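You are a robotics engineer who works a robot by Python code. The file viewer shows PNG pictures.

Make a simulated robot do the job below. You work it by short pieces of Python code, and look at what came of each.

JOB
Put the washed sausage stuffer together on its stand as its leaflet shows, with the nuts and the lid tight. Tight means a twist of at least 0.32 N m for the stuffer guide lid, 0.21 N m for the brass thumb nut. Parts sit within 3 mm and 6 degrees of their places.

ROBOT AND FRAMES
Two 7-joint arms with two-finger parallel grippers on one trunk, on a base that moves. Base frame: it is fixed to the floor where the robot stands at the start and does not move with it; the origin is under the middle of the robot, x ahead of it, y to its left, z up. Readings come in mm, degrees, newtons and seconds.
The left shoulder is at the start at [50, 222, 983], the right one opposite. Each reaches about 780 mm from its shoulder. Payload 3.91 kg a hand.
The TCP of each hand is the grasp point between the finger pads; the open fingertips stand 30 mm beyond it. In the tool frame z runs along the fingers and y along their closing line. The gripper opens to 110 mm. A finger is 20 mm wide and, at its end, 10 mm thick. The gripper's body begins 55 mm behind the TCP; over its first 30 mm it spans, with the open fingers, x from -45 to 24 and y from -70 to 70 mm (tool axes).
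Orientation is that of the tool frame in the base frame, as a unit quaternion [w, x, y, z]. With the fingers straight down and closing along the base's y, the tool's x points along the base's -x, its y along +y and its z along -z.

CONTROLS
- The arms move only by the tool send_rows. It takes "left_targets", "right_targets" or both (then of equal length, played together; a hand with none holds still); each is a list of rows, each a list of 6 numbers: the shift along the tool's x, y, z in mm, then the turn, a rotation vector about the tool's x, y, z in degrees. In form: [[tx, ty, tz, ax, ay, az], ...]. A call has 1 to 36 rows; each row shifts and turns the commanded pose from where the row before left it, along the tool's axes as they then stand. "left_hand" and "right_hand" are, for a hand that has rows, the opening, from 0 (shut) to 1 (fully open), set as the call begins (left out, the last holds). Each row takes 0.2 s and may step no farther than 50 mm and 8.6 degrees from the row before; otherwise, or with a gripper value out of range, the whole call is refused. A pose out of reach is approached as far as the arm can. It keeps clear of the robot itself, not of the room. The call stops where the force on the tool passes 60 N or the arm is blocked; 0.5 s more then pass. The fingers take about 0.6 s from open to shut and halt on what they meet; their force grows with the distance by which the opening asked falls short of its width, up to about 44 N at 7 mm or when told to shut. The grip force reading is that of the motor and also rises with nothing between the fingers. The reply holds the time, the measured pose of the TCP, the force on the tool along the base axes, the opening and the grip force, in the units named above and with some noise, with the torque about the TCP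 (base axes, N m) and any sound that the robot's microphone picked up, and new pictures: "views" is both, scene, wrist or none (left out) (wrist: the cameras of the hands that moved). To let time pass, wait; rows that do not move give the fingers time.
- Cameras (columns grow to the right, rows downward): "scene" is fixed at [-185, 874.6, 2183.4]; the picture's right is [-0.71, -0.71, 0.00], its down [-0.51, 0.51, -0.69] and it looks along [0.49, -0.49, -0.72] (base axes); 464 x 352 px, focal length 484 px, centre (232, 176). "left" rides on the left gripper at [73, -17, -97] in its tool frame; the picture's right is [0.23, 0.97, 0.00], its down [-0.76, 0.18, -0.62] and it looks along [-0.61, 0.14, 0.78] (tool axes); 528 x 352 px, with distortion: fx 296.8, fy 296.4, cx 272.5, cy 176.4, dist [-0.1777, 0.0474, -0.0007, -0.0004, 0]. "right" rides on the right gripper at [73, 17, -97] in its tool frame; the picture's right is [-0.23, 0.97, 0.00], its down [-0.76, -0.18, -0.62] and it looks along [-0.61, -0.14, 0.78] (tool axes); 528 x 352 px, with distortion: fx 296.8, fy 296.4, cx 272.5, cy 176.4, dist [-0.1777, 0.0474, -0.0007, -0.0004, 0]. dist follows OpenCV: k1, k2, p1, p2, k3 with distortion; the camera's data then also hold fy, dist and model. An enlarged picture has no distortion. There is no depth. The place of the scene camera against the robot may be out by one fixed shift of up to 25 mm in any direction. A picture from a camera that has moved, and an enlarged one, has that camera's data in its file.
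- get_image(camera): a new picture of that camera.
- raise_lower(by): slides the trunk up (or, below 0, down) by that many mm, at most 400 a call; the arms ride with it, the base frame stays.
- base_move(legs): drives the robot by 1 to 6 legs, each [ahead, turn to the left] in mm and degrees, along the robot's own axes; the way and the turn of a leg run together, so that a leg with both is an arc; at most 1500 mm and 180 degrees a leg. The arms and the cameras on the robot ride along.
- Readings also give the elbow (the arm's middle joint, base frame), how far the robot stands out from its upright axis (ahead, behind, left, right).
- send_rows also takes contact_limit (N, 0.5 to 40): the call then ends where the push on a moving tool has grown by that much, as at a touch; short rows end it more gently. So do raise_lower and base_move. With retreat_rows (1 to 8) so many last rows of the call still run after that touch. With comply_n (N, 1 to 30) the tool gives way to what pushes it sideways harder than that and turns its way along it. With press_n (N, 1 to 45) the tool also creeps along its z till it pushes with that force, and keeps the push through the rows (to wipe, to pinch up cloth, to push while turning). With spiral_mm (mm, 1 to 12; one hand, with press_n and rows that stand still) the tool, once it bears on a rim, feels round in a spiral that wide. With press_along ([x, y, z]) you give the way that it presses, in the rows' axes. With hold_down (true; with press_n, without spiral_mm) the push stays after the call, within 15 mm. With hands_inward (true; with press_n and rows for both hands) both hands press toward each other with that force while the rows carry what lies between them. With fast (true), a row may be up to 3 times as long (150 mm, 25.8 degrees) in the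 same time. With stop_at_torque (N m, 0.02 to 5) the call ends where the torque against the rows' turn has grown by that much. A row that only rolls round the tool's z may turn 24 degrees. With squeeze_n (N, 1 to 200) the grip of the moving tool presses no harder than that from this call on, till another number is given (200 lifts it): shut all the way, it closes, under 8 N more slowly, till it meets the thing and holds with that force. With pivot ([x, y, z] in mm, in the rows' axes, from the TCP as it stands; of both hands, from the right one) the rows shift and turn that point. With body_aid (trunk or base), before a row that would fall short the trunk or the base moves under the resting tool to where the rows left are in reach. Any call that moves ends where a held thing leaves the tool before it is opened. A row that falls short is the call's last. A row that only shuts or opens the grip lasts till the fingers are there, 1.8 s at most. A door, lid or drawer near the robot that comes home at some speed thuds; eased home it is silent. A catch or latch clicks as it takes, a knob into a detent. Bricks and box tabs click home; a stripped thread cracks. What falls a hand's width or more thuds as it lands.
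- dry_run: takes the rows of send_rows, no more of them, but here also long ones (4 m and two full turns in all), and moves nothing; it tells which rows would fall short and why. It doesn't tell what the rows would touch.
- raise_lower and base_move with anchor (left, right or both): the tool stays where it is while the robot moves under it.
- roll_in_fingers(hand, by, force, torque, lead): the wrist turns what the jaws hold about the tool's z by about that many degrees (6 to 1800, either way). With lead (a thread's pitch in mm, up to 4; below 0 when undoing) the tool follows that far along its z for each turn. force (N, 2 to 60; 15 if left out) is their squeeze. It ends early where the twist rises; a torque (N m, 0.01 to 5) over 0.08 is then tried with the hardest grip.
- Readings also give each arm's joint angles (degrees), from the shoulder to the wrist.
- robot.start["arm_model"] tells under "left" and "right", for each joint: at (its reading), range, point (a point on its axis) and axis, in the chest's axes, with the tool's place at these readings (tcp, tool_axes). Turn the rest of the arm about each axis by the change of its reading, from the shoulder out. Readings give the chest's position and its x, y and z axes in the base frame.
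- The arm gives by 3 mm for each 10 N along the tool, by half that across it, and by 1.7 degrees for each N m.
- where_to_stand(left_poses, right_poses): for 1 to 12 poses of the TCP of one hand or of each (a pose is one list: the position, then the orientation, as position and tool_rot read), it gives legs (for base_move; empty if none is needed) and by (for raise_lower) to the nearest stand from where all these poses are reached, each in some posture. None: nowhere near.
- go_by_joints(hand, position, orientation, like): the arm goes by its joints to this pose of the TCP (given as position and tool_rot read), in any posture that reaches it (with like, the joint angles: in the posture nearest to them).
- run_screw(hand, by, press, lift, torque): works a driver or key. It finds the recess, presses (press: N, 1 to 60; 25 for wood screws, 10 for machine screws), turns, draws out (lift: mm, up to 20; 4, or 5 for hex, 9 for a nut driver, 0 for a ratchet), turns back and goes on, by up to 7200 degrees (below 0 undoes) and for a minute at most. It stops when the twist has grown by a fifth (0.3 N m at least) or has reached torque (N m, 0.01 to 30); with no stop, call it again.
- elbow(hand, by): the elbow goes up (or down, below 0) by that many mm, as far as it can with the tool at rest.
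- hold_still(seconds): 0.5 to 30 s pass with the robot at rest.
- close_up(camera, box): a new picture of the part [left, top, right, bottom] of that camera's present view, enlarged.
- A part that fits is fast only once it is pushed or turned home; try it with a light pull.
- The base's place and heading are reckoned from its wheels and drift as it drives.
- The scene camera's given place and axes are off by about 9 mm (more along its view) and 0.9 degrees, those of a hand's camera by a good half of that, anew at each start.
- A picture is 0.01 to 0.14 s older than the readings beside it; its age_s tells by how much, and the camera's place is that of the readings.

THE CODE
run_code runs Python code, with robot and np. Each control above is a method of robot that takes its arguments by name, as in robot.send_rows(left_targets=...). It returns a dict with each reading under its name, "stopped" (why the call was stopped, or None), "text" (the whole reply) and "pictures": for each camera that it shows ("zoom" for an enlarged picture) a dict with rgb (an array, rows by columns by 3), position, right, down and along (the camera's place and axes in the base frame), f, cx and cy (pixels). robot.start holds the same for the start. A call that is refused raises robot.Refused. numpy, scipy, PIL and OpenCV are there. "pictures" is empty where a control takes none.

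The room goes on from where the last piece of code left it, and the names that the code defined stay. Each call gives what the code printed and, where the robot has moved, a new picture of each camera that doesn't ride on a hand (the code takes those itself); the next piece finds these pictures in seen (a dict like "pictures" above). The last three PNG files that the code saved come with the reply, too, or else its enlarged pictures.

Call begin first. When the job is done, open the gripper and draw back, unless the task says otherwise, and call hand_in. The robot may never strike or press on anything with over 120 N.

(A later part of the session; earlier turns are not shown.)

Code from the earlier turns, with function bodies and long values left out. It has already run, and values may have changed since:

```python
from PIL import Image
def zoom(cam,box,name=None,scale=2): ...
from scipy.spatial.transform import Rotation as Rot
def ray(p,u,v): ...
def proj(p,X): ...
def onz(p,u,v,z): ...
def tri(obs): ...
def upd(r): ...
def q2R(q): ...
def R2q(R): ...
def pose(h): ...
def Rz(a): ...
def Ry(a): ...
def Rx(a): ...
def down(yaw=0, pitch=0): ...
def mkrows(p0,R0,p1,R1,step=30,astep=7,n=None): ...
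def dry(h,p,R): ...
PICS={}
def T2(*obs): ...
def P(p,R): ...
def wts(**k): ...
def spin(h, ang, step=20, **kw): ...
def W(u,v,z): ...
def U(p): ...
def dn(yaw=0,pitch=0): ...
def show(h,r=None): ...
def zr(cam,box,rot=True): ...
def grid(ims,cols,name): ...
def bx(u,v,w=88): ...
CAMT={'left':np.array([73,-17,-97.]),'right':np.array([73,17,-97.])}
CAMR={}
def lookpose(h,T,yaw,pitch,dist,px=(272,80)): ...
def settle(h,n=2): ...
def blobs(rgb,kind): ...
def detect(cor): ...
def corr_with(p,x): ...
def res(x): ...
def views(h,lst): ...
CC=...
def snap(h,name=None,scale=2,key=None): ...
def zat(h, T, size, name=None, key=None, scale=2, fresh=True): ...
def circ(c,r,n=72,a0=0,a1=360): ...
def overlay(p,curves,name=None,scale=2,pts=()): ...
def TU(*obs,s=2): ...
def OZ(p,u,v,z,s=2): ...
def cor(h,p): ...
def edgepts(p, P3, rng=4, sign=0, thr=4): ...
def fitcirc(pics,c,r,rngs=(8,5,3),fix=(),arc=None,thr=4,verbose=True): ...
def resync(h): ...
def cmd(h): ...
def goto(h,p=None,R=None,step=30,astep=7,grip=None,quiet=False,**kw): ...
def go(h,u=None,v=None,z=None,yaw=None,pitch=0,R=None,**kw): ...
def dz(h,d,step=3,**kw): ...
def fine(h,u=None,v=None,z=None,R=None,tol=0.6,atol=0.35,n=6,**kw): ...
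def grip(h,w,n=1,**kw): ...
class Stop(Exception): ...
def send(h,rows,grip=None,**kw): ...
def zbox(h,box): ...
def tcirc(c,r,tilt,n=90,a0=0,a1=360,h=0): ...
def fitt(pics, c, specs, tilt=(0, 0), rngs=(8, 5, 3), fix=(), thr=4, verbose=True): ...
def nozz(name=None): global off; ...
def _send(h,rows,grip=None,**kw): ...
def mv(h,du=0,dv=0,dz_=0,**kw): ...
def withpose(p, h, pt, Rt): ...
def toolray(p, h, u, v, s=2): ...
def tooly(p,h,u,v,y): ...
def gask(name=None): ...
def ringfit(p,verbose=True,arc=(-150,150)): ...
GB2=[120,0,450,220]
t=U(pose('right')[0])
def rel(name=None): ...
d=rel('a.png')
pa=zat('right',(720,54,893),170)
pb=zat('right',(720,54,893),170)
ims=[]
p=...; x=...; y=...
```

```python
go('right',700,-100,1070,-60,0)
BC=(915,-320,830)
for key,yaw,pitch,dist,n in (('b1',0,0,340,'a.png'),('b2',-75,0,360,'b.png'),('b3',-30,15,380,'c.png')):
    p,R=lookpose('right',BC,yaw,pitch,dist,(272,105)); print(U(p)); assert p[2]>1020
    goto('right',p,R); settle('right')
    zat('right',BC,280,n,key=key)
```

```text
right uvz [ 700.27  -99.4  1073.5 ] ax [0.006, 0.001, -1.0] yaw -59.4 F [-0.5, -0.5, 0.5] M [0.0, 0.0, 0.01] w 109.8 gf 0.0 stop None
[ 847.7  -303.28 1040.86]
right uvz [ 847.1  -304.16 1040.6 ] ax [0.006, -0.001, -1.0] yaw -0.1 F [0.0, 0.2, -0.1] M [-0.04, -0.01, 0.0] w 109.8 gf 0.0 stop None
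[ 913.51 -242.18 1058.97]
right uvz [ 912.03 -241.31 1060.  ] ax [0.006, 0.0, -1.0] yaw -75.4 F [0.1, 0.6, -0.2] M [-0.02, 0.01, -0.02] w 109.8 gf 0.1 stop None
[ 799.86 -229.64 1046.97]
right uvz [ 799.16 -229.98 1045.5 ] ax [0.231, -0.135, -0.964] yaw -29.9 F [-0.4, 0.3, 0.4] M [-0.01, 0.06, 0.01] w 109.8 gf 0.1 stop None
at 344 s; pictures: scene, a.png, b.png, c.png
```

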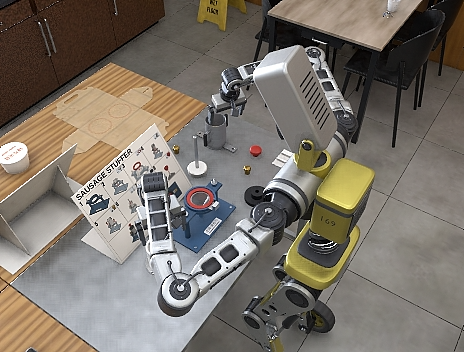

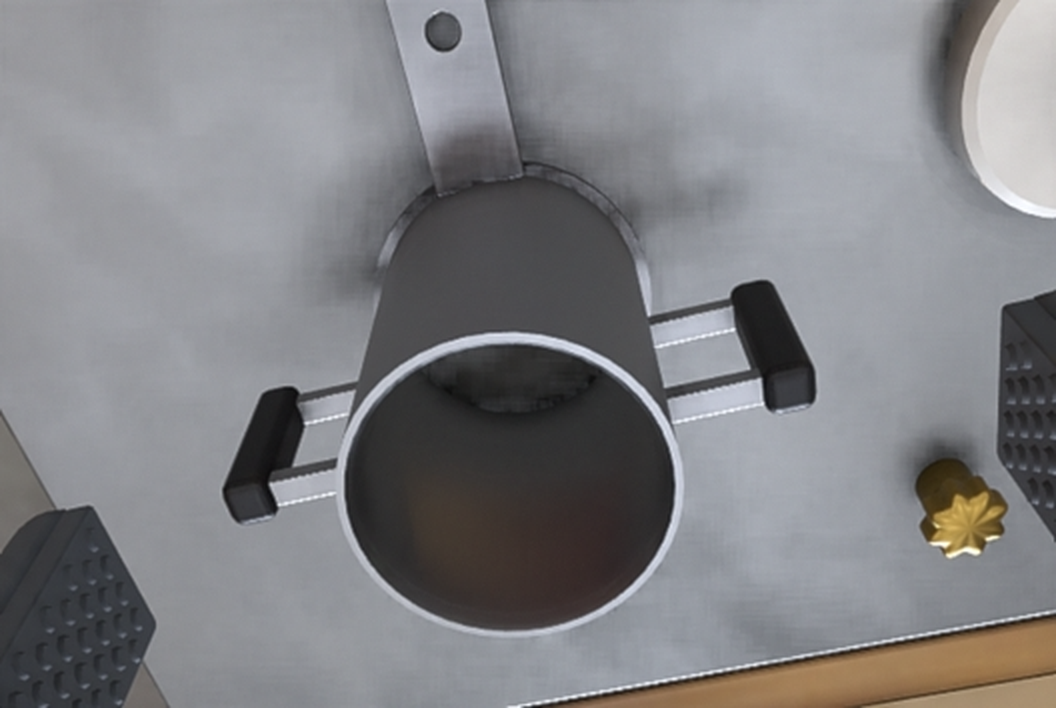

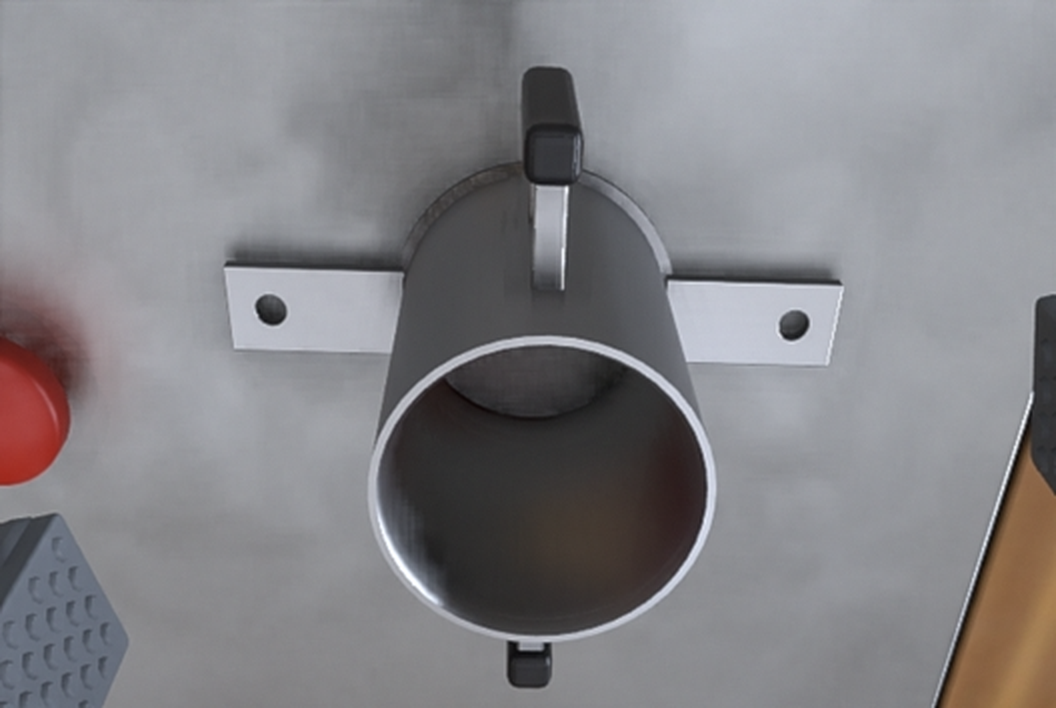

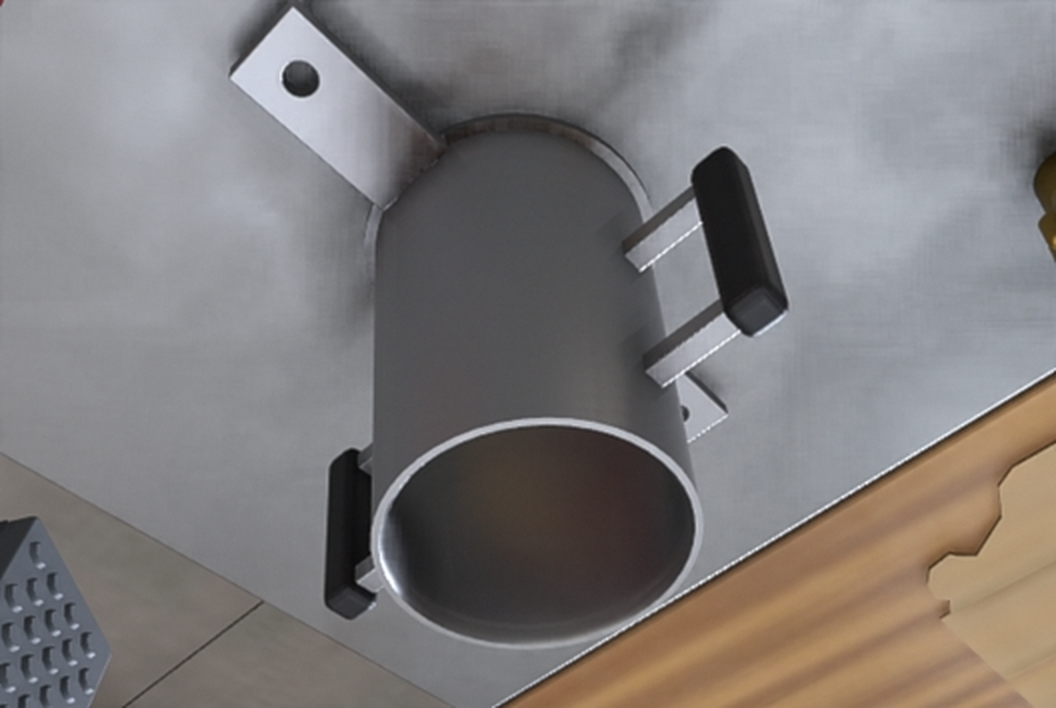

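```python
b1,b2,b3=PICS['b1'],PICS['b2'],PICS['b3']
c0,e=TU((b1,510,484),(b2,542,489),(b3,538,534)); print(c0,e)
h1,e=TU((b1,443,31),(b2,271,310),(b3,300,78)); print('hole near',h1,e)
h2=OZ(b2,794,325,h1[2]); h1b=OZ(b2,271,310,h1[2]); print('hole far',h2,h1b,np.linalg.norm(h2-h1b),np.degrees(np.arctan2(*(h2-h1b)[1::-1])),(h2+h1b)/2)
print('handle top +v',TU((b1,790,388),(b2,552,157),(b3,756,310)),'-v',TU((b1,249,503),(b2,529,665),(b3,350,598)))
bo=fitcirc([b1,b2,b3],c0+[0,0,3],41,rngs=(5,3,1.5))
hh=fitcirc([b1,b2,b3],h1,5,rngs=(3,2))
print('nut2',OZ(b1,968,522,785))
for p in (b1,b2,b3):
    print([ (OZ(p,u,v,bo[2])) for u,v in {id(b1):((336,487),(684,480)),id(b2):((368,487),(717,487)),id(b3):((372,545),(704,520))}[id(p)]])
grid([overlay(p,[circ(bo[:3],bo[3]),circ(hh[:3],hh[3],20),circ((bo[0],bo[1],760),46)]) for p in (b2,b3)],1,'a.png')
```

```text
[ 917.82 -325.15  885.31] [1.1, 0.3, 1.0]
hole near [ 831.99 -324.79  771.03] [0.5, 0.4, 0.6]
hole far [1003.8  -325.88  771.03] [ 831.6  -324.88  771.03] 172.20296595951584 -0.3328070621058304 [ 917.7  -325.38  771.03]
handle top +v (array([ 918.25, -250.72,  863.13]), [0.3, 0.2, 0.4]) -v (array([ 917.77, -400.73,  861.17]), [1.2, 0.8, 0.6])
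circle [ 918.32 -325.89  889.82   41.28] n 204 med 0.3
circle [ 831.91 -323.92  772.47    4.99] n 230 med 0.31
nut2 [1026.18 -181.6   785.  ]
[array([ 904.88, -367.13,  889.82]), array([ 923.13, -282.52,  889.82])]
[array([ 874.3 , -322.72,  889.82]), array([ 961.53, -320.81,  889.82])]
[array([ 887.01, -354.78,  889.82]), array([ 943.03, -289.23,  889.82])]
at 344 s; pictures: a.png
```

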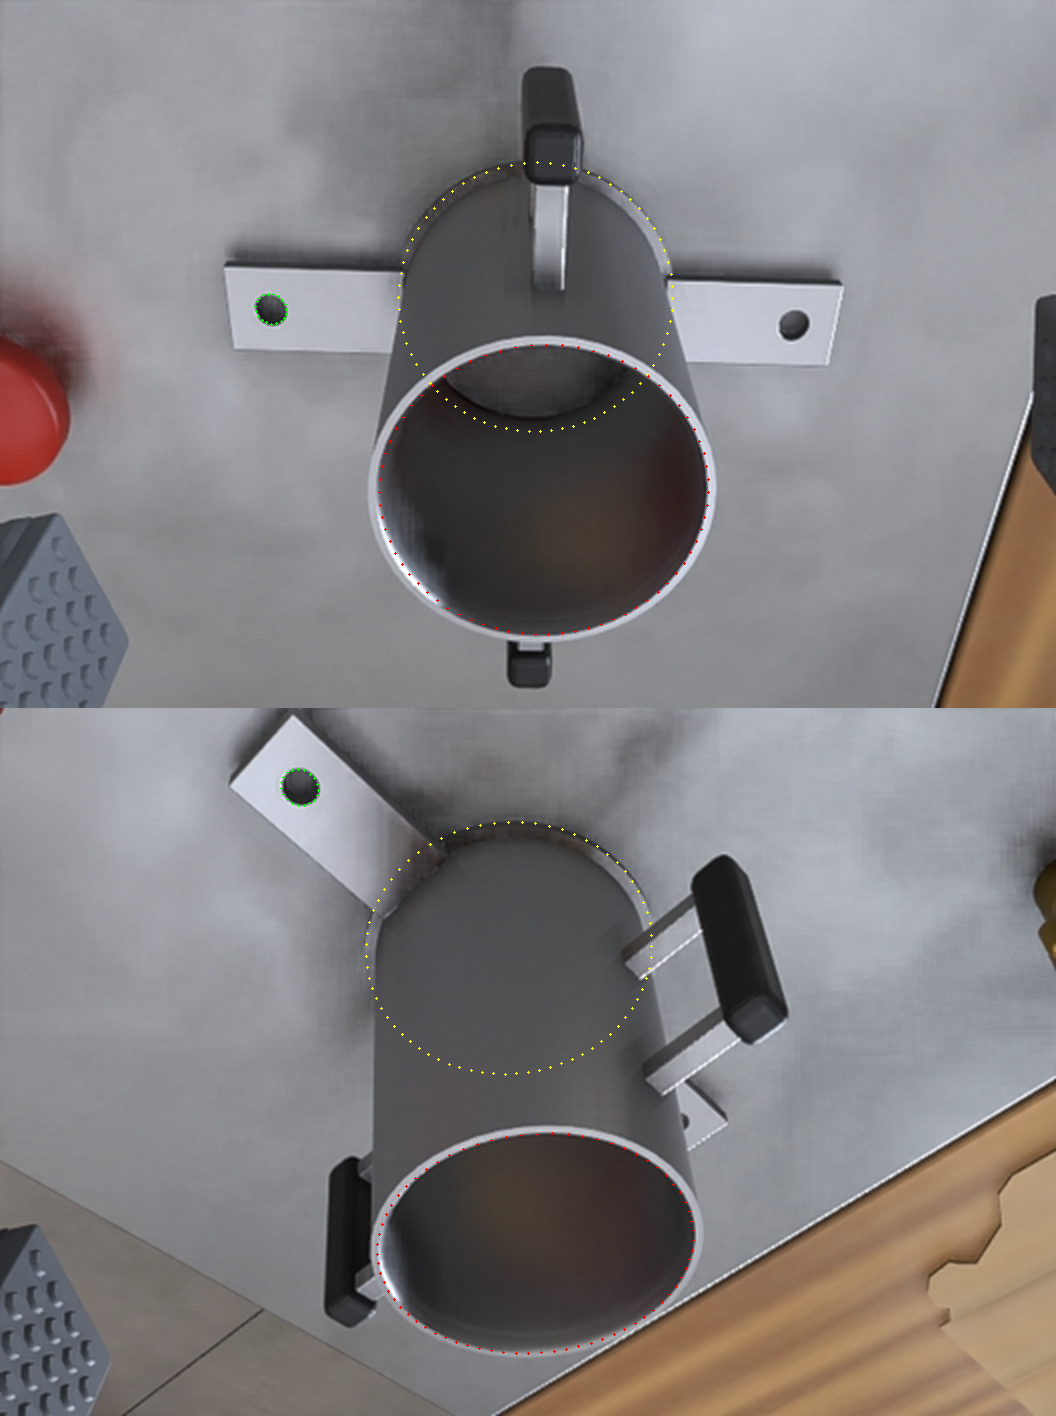

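```python
r=upd(robot.raise_lower(by=-40,anchor='both')); print(r['stopped'],r['chest position'],r['robot x, y, heading']); resync('left'); resync('right')
go('right',880,-300,1020,-70,0)
dry('right',W(918,-325.5,858),dn(-90.33))
go('right',918,-325.5,960,-90.33,0)
go('right',918,-325.5,930,-90.33,0)
p=zat('right',(918,-325.5,840),260)
x=fitt([p],(918,-325.5,889.8),[(41.3,0,0,360)],fix='zab',rngs=(5,3,1.5))
overlay(p,[circ(x[:3],41.3)],'a.png')
```

```text
None [310.7, 64.0, 1149.6] [308.6, 63.6, 12.1]
right uvz [ 878.36 -299.76 1019.7 ] ax [-0.001, -0.002, -1.0] yaw -70.0 F [-0.3, 0.5, 0.1] M [-0.03, 0.02, 0.0] w 109.8 gf 0.1 stop None
every row is in reach
right uvz [ 916.49 -322.13  961.1 ] ax [-0.003, -0.003, -1.0] yaw -90.4 F [-0.1, 0.4, -0.2] M [-0.0, 0.04, 0.03] w 109.8 gf 0.0 stop None
right uvz [ 920.51 -324.4   929.8 ] ax [-0.003, -0.005, -1.0] yaw -90.2 F [-0.6, 0.7, 0.1] M [-0.01, 0.0, -0.01] w 109.8 gf 0.0 stop None
fit [ 919.92 -324.53  889.8     0.      0.  ] n 63 med 0.32
at 349 s; pictures: scene, a.png
```

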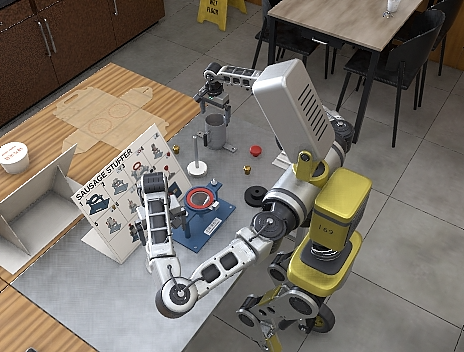

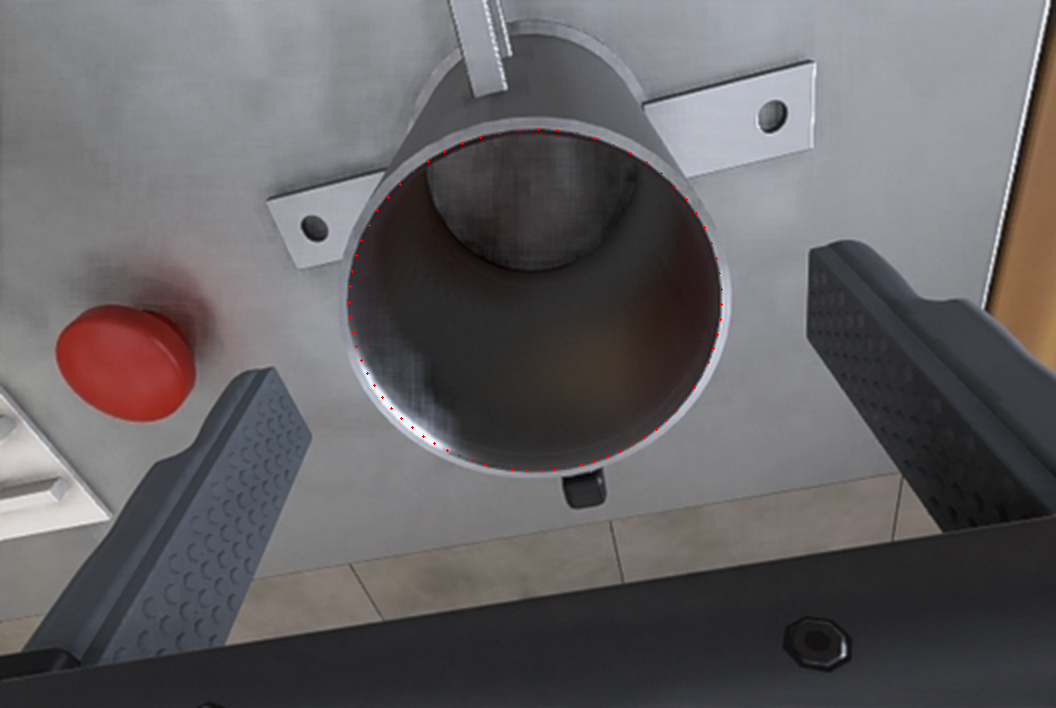

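```python
def viacmd(p,h=None):
    h=h or p['h']; pt,Rt=cmd(h); q=dict(p)
    Rm=CAMR[h]@Rot.from_rotvec(np.radians(CC[h][3:])).as_matrix()
    q['position']=pt+Rt@(CAMT[h]+CAMR[h]@CC[h][:3]); q['right'],q['down'],q['along']=(Rt@Rm).T
    return q
pc=viacmd(p); x=fitt([pc],(918,-325.5,889.8),[(41.3,0,0,360)],fix='ab',rngs=(5,3,1.5)); print(U(cmd('right')[0]))
ha=OZ(pc,314,228,771.5); hb=OZ(pc,772,116,771.5); print(ha,hb,(ha+hb)/2,np.linalg.norm(ha-hb),np.degrees(np.arctan2(*(hb-ha)[1::-1])))
c=(ha+hb)/2
go('right',(x[0]+c[0])/2,(x[1]+c[1])/2,858,step=6,contact_limit=5)
grip('right',0,n=5,squeeze_n=200)
snap('right','a.png',key='bg0')
dz('right',6,step=1.5)
upd(robot.hold_still(seconds=2)); show('right')
snap('right','b.png',key='bg1')
```

```text
fit [ 918.31 -325.46  890.09    0.      0.  ] n 87 med 0.16
[ 918.63 -325.22  929.95]
[ 833.2  -324.09  771.5 ] [1003.9  -325.41  771.5 ] [ 918.55 -324.75  771.5 ] 170.71089373747284 -0.4427759999676753
right uvz [ 920.08 -325.02  857.1 ] ax [-0.003, -0.003, -1.0] yaw -90.2 F [-0.9, 0.6, -0.5] M [0.0, 0.0, 0.01] w 109.8 gf 0.1 stop None
right uvz [ 920.19 -325.45  856.8 ] ax [-0.002, -0.004, -1.0] yaw -90.2 F [-0.4, 0.3, 0.0] M [0.03, -0.04, 0.03] w 86.7 gf 43.7 stop None
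right uvz [ 919.61 -324.82  861.8 ] ax [-0.003, -0.005, -1.0] yaw -90.2 F [0.3, 0.5, -6.8] M [-0.02, 0.01, 0.01] w 87.0 gf 44.5 stop None
right uvz [ 918.65 -324.52  861.4 ] ax [-0.003, -0.003, -1.0] yaw -90.2 F [0.5, 0.3, -5.4] M [-0.01, 0.01, -0.04] w 87.0 gf 44.3 stop None
at 357 s; pictures: scene, a.png, b.png
```

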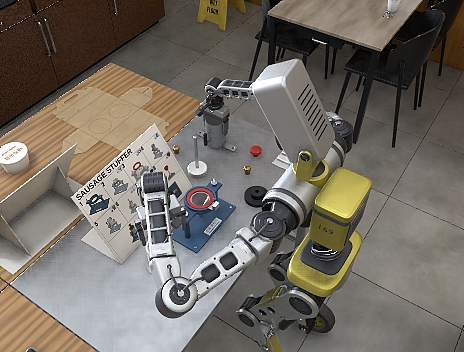

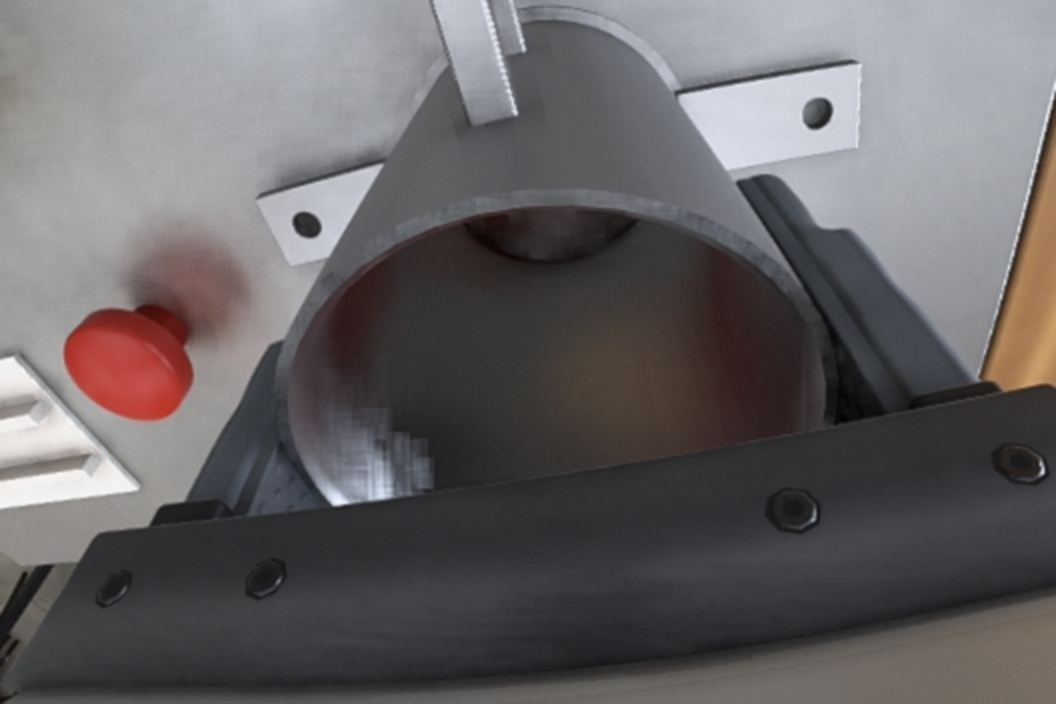

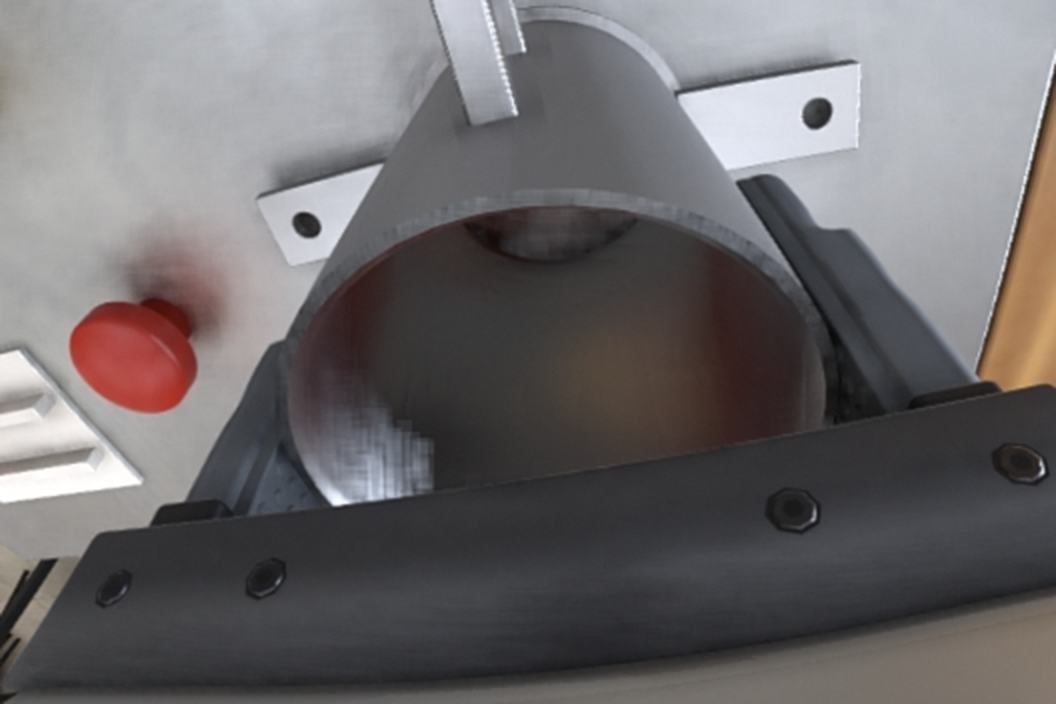

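```python
def toolpic(p,h=None):
    # camera placed as if the TCP were at the origin with yaw 0 (u=-x_tool, v=y_tool, z=-z_tool)
    h=h or p['h']; Rt=dn(); q=dict(p)
    Rm=CAMR[h]@Rot.from_rotvec(np.radians(CC[h][3:])).as_matrix()
    q['position']=Rt@(CAMT[h]+CAMR[h]@CC[h][:3]); q['right'],q['down'],q['along']=(Rt@Rm).T
    return q
HB=[[109,83,197,142],[365,28,453,87]]
def holes(name=None):
    ps=[toolpic(zbox('right',b)) for b in HB]; out=[]
    for p,sg in zip(ps,(-1,1)):
        out.append(fitt([p],(0,86*sg,-86),[(5,0,0,360)],fix='zab',rngs=(12,6,3),verbose=False)[:3])
    out=np.array(out); print('holes',out.round(2).tolist(),'span',np.linalg.norm(out[0]-out[1]).round(2))
    if name: grid([overlay(p,[circ(o,5,24)],scale=1) for p,o in zip(ps,out)],2,name)
    return out,ps
H0,_=holes('a.png')
go('right',z=930,step=7)
go('right',850,-310,1040,step=12)
holes()
go('right',735,-230,1040,-135,step=12,astep=4)
go('right',720.3,53.6,1040,-180.3,step=14,astep=3)
H1,_=holes('b.png')
snap('right','c.png')
```

```text
holes [[-0.55, -84.45, -86.0], [-0.85, 85.16, -86.0]] span 169.61
right uvz [ 919.97 -326.02  931.  ] ax [-0.003, -0.003, -1.0] yaw -90.4 F [-0.5, 0.1, -6.2] M [-0.04, 0.03, -0.04] w 87.0 gf 44.0 stop None
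right uvz [ 850.46 -311.09 1041.9 ] ax [-0.002, -0.004, -1.0] yaw -90.4 F [-0.1, -0.8, -5.6] M [0.01, -0.0, 0.0] w 87.0 gf 44.5 stop None
holes [[-0.55, -84.54, -86.0], [-0.87, 85.13, -86.0]] span 169.67
right uvz [ 735.85 -231.78 1040.6 ] ax [0.0, 0.006, -1.0] yaw -134.6 F [-0.7, 0.8, -5.6] M [-0.02, -0.01, -0.04] w 87.0 gf 43.9 stop None
right uvz [ 718.69   52.34 1041.3 ] ax [0.0, 0.0, -1.0] yaw 179.9 F [1.4, 0.6, -6.0] M [0.01, -0.02, 0.0] w 87.0 gf 43.7 stop None
holes [[-0.93, -84.63, -86.0], [-0.7, 84.67, -86.0]] span 169.3
at 370 s; pictures: scene, a.png, b.png, c.png
```

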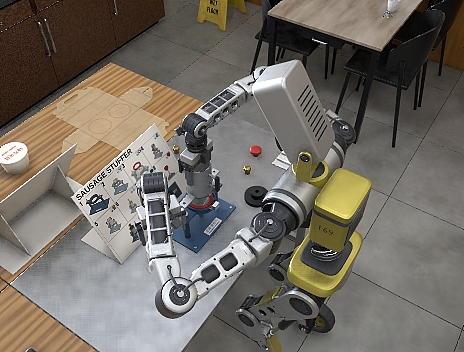

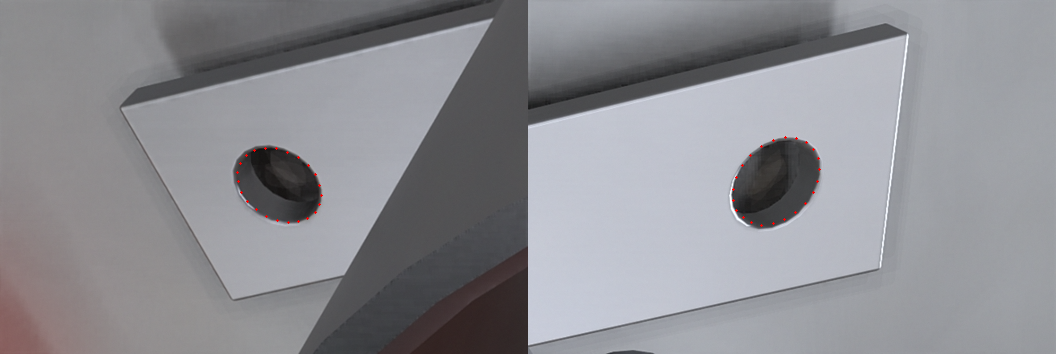

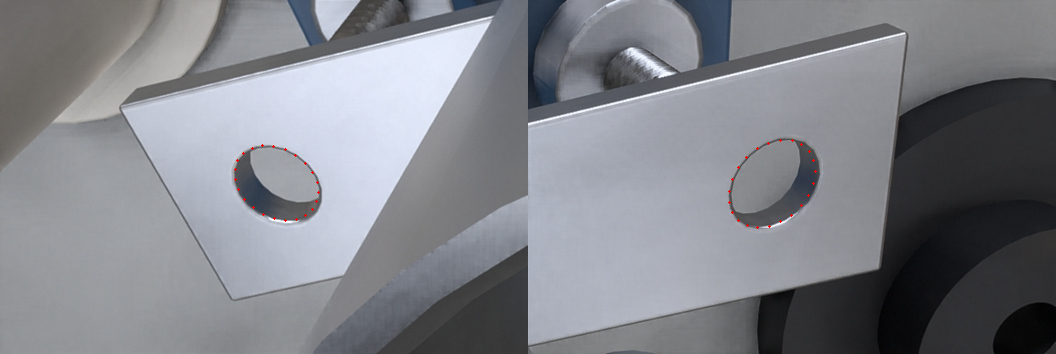

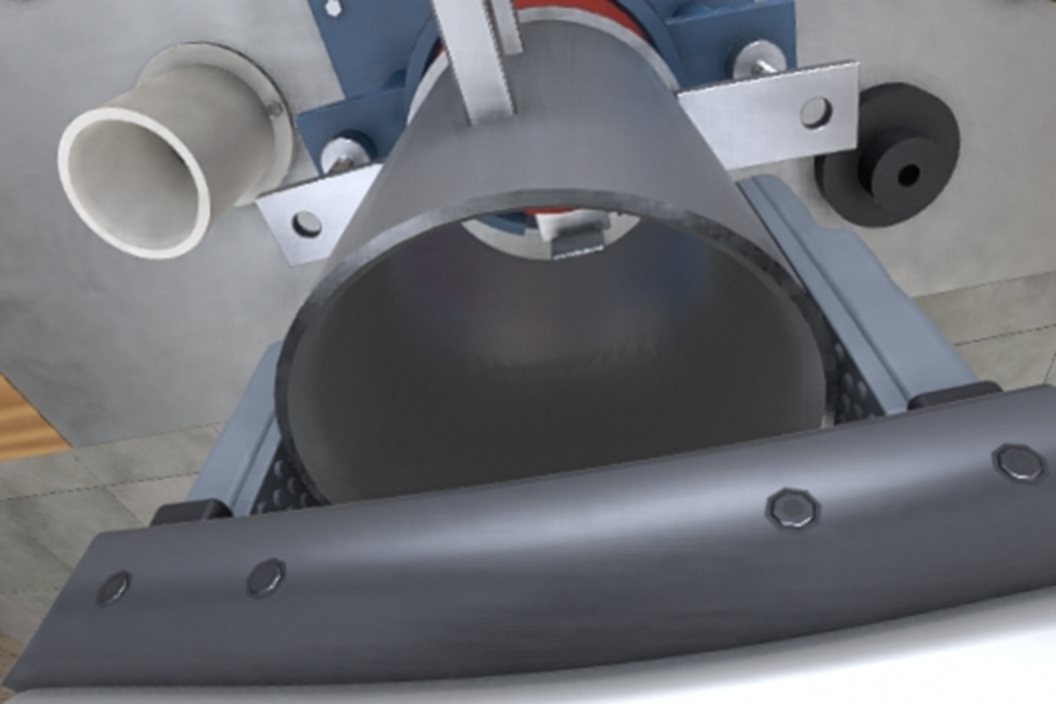

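```python
go('left',700,320,1030,-90,10)
go('left',730,265,965,-90,42); settle('left')
go('right',720.3,53.6,1016,-180.35,step=5)
settle('right')
pl=zat('left',(720.9,139.6,918),90,'a.png')
H1,ps=holes()
pr=[zbox('right',[b[0]-5,b[1]-22,b[2]+25,b[3]-2]) for b in HB]
grid([Image.fromarray(p['rgb']) for p in pr],2,'b.png')
```

```text
left uvz [ 699.32  319.54 1028.3 ] ax [0.0, -0.171, -0.985] yaw -90.2 F [0.6, -0.7, 0.1] M [-0.01, -0.01, 0.03] w 109.4 gf 0.0 stop None
left uvz [731.86 266.47 963.1 ] ax [0.003, -0.67, -0.742] yaw -89.6 F [-0.0, 0.4, 0.7] M [0.01, 0.04, -0.02] w 109.4 gf 0.0 stop None
right uvz [ 719.09   52.76 1016.7 ] ax [0.0, 0.0, -1.0] yaw 179.9 F [-0.4, 0.8, -5.4] M [-0.03, 0.01, 0.0] w 87.0 gf 44.0 stop None
holes [[-0.89, -84.75, -86.0], [-0.81, 85.08, -86.0]] span 169.83
at 376 s; pictures: scene, a.png, b.png
```

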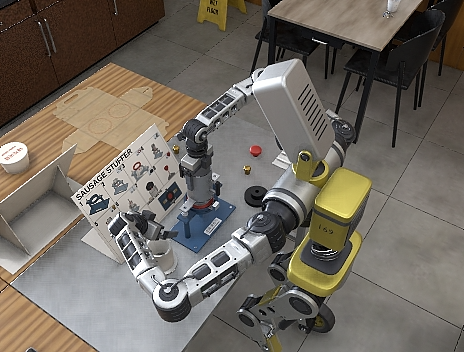

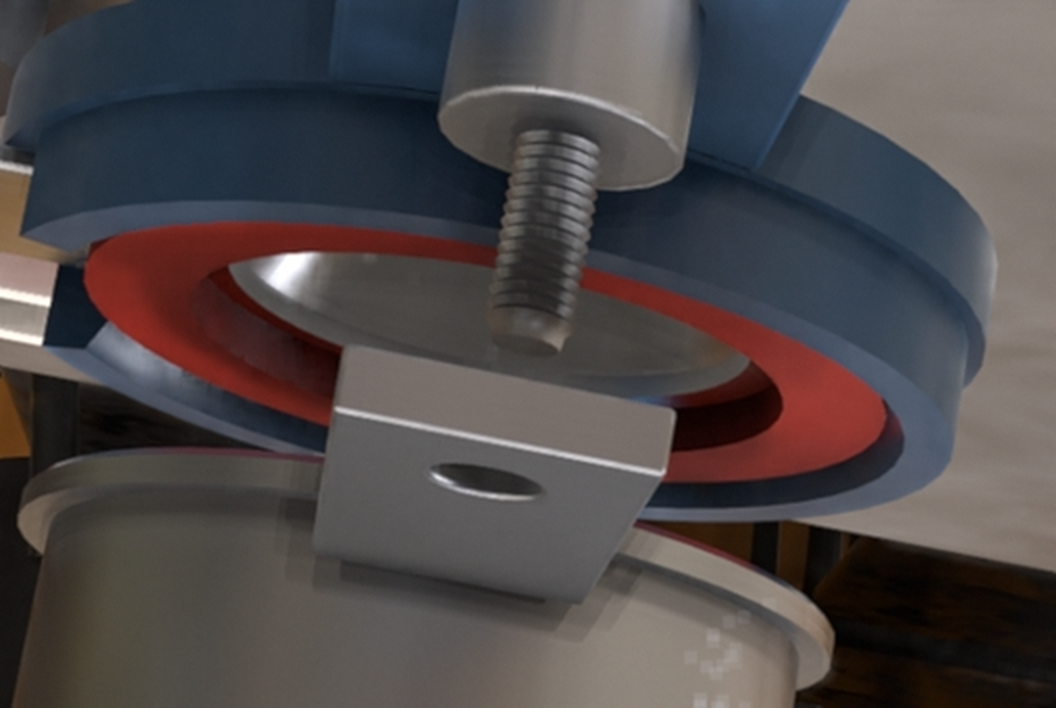

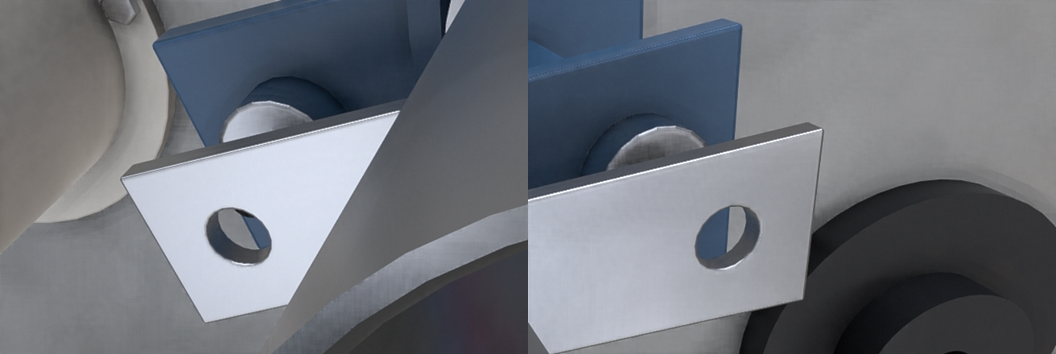

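```python
def OV(p,u,v,V,s=2):
    o,d=ray(p,(u+.5)/s-.5,(v+.5)/s-.5); o,d=U(o),U(d); return o+d*(V-o[1])/d[1]
def OU(p,u,v,Uu,s=2):
    o,d=ray(p,(u+.5)/s-.5,(v+.5)/s-.5); o,d=U(o),U(d); return o+d*(Uu-o[0])/d[0]
print('tip',OV(pl,528,346,139.6),'base',OV(pl,559,140,139.6),'hole',OV(pl,487,482,139.6))
print('ear end top',OV(pl,336,409,154),OV(pl,665,473,154),'bottom',OV(pl,344,345,154),OV(pl,674,410,154))
tp=[toolpic(p) for p in pr]
zt=U(cmd('right')[0])[2]-1.0
cs=[]
for p,sg,arc in zip(tp,(-1,1),((100,250),(120,240))):
    cs.append(fitt([p],(0,86*sg,896.5-zt),[(10.8,0,*arc)],fix='zab',rngs=(10,6,3))[:3])
print(H1, np.array(cs))
grid([overlay(p,[circ(c,10.8,40)],scale=1) for p,c in zip(tp,cs)],2,'b.png')
```

```text
tip [719.73 139.6  916.54] base [719.35 139.6  897.54] hole [718.24 139.6  929.16]
ear end top [704.65 154.   929.14] [731.78 154.   929.17] bottom [704.36 154.   923.77] [731.68 154.   923.77]
fit [  -1.06  -86.96 -118.59    0.      0.  ] n 76 med 0.86
fit [  -1.1    83.58 -118.59    0.      0.  ] n 74 med 0.25
[[ -0.89 -84.75 -86.  ]
 [ -0.81  85.08 -86.  ]] [[  -1.06  -86.96 -118.59]
 [  -1.1    83.58 -118.59]]
at 376 s; pictures: b.png
```

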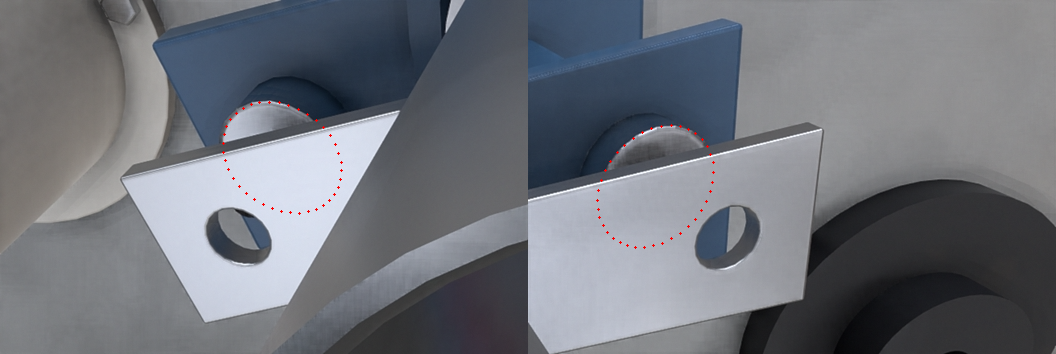

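```python
def turn(h,a,du=0,dv=0,dz_=0,**kw):
    p,R=cmd(h); return goto(h,p+W(du,dv,dz_),Rz(a)@R,**kw)
turn('right',-0.35,0.65,1.8,-5)
settle('right')
pl=zat('left',(720.9,139.6,918),90,'a.png')
pr=[zbox('right',[b[0]-5,b[1]-22,b[2]+25,b[3]-2]) for b in HB]
tp=[toolpic(p) for p in pr]
cs=[]
for p,sg,arc in zip(tp,(-1,1),((140,235),(135,225))):
    cs.append(fitt([p],(-1,85*sg,-86-26.6),[(11,0,*arc)],fix='zab',rngs=(8,5,3))[:3])
grid([overlay(p,[circ(c,11,40)],scale=2) for p,c in zip(tp,cs)],1,'b.png')
```

```text
right uvz [ 720.85   54.85 1010.8 ] ax [-0.002, 0.0, -1.0] yaw 179.3 F [0.1, -0.1, -5.4] M [0.01, -0.01, -0.01] w 87.0 gf 43.9 stop None
fit [   0.33  -84.99 -112.6     0.      0.  ] n 62 med 0.32
fit [  -0.89   85.66 -112.6     0.      0.  ] n 81 med 0.27
at 377 s; pictures: scene, a.png, b.png
```

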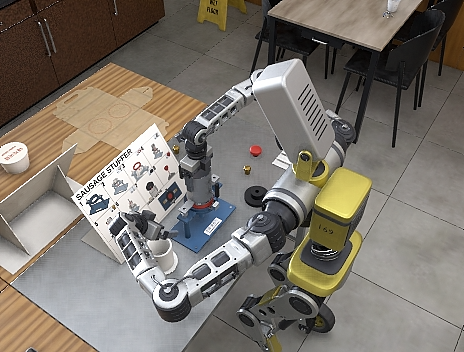

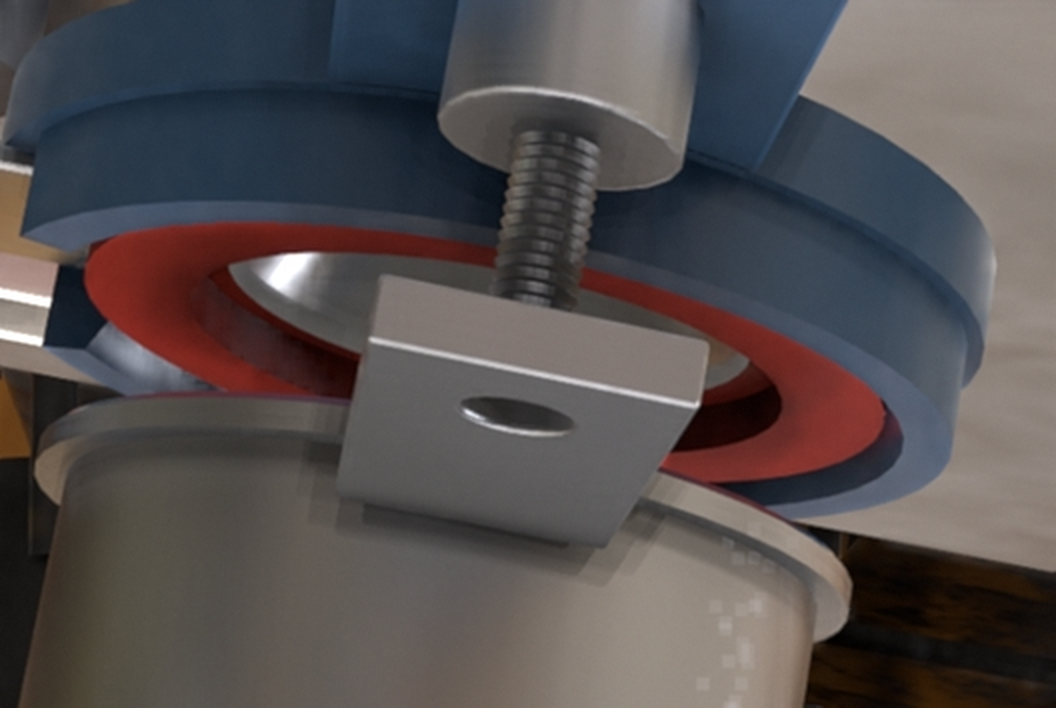

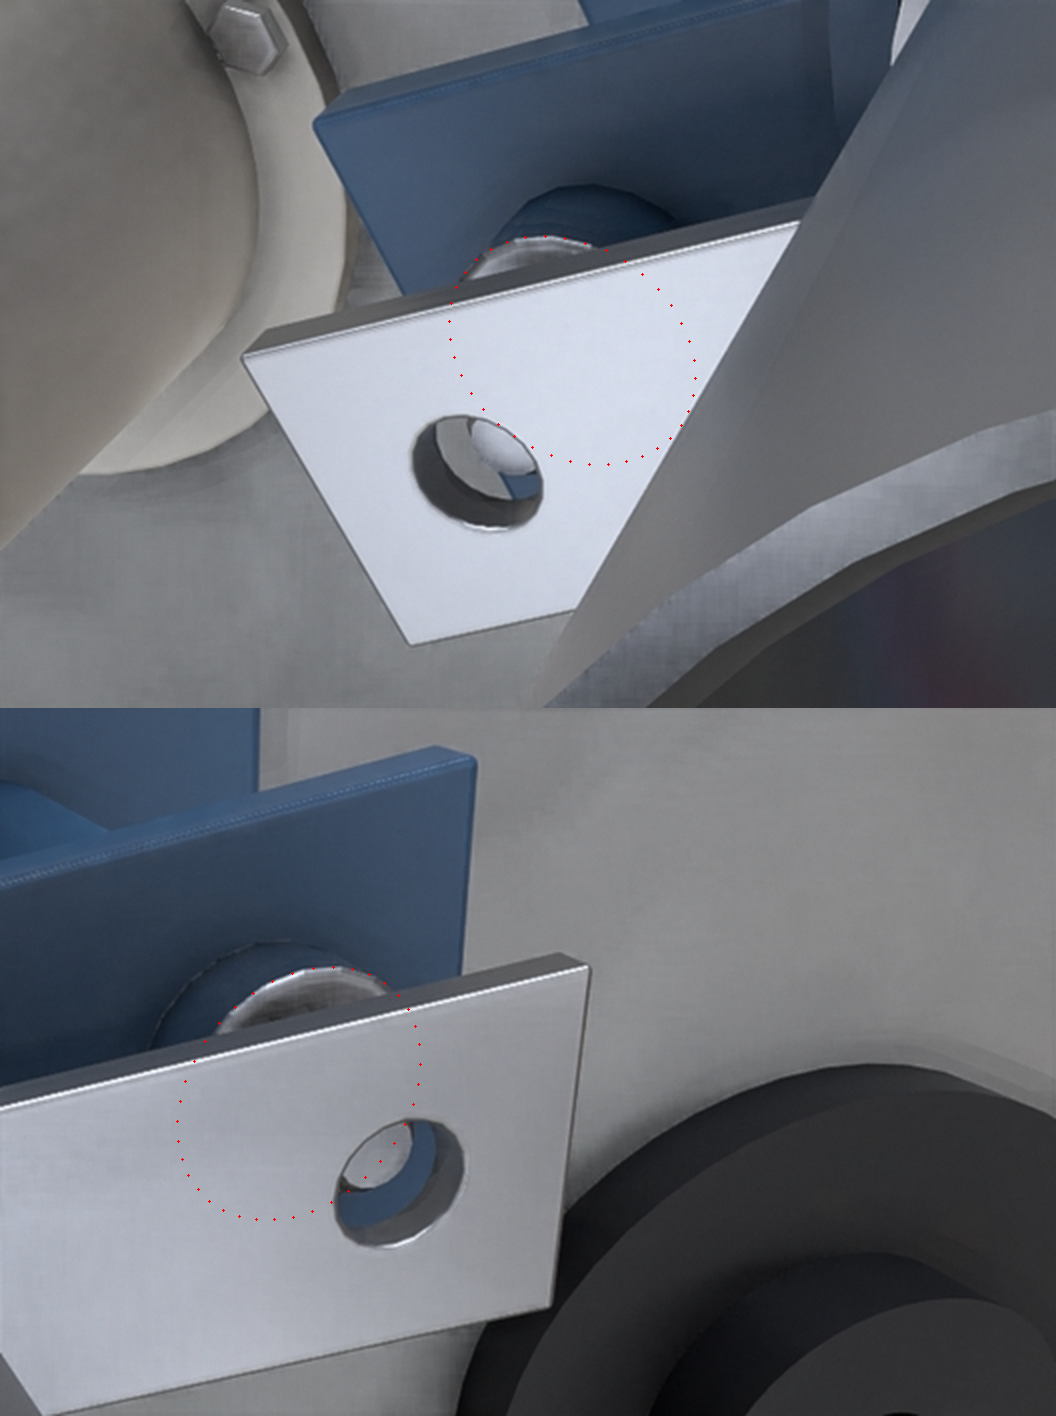

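```python
print('hole',OV(pl,518,417,139.6),'stud',OV(pl,535,290,139.6))
print('tips in hand',OZ(tp[0],506,442,-86-7.3),OZ(tp[1],378,1155-708,-86-7.3))
turn('right',0.1,-0.2,0.15,0)
r=dz('right',-10,step=0.8,contact_limit=4)
zat('left',(720.9,139.6,910),90,'a.png')
grid([Image.fromarray(zbox('right',[b[0]-5,b[1]-22,b[2]+25,b[3]-2])['rgb']) for b in HB],2,'b.png')
```

```text
hole [719.95 139.6  922.97] stud [719.53 139.6  911.44]
tips in hand [ -0.1  -84.82 -93.3 ] [ -0.82  85.94 -93.3 ]
right uvz [ 720.63   54.79 1010.8 ] ax [-0.002, 0.0, -1.0] yaw 179.3 F [0.1, 0.5, -6.5] M [-0.0, 0.04, 0.02] w 87.0 gf 44.4 stop None
right uvz [ 720.89   55.55 1000.4 ] ax [-0.002, 0.0, -1.0] yaw 179.3 F [-0.7, 0.2, -5.8] M [-0.03, -0.0, 0.03] w 87.0 gf 44.3 stop None
at 380 s; pictures: scene, a.png, b.png
```

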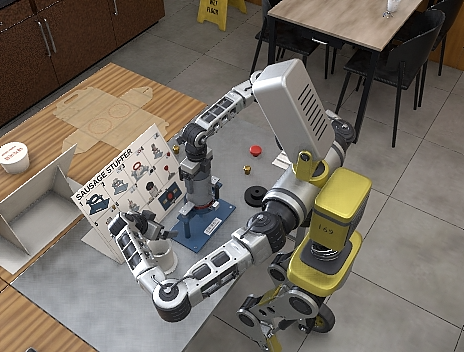

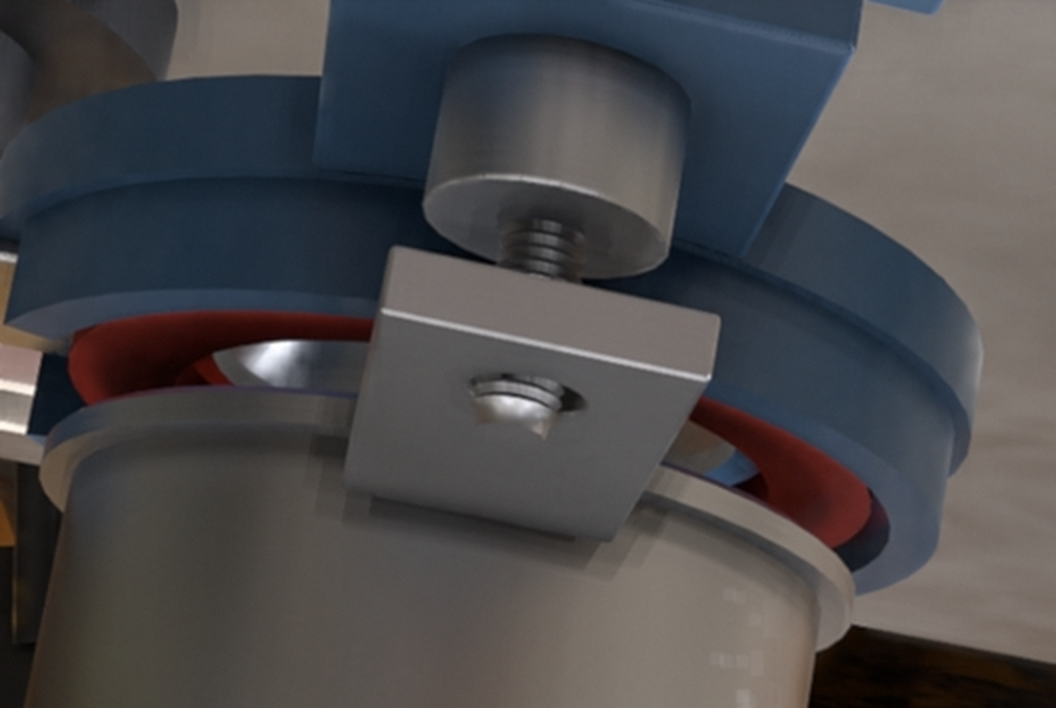

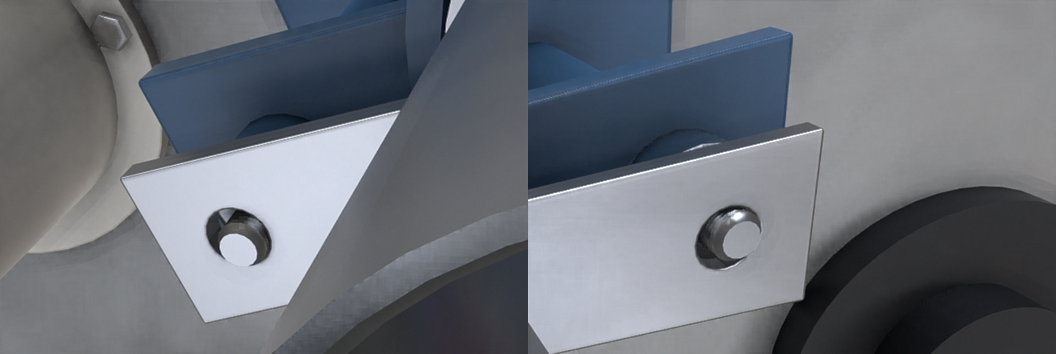

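```python
turn('right',0.12,-0.4,-0.2,-2,contact_limit=5)
r=dz('right',-16,step=0.8,contact_limit=7)
upd(robot.hold_still(seconds=0.6)); show('right')
pl=zat('left',(720.9,139.6,900),90,'a.png')
grid([Image.fromarray(zbox('right',[b[0]-5,b[1]-22,b[2]+25,b[3]-2])['rgb']) for b in HB],2,'b.png')
```

```text
right uvz [720.92  53.71 999.3 ] ax [-0.002, 0.0, -1.0] yaw 179.7 F [0.6, 0.6, -6.0] M [-0.03, 0.03, 0.03] w 87.0 gf 43.7 stop None
right uvz [721.08  54.49 993.  ] ax [-0.004, 0.0, -1.0] yaw 179.7 F [-0.8, -0.3, -5.4] M [0.04, 0.01, 0.03] w 87.0 gf 43.8 stop stopped in row 14 (right hand): the force on the tool changed by as much as was asked; the commanded pose now lies on the row's line, as far along as the tool got
right uvz [721.2   54.57 993.1 ] ax [-0.004, 0.0, -1.0] yaw 179.7 F [-0.4, -1.1, -5.1] M [0.03, 0.01, 0.01] w 87.0 gf 43.8 stop None
at 385 s; pictures: scene, a.png, b.png
```

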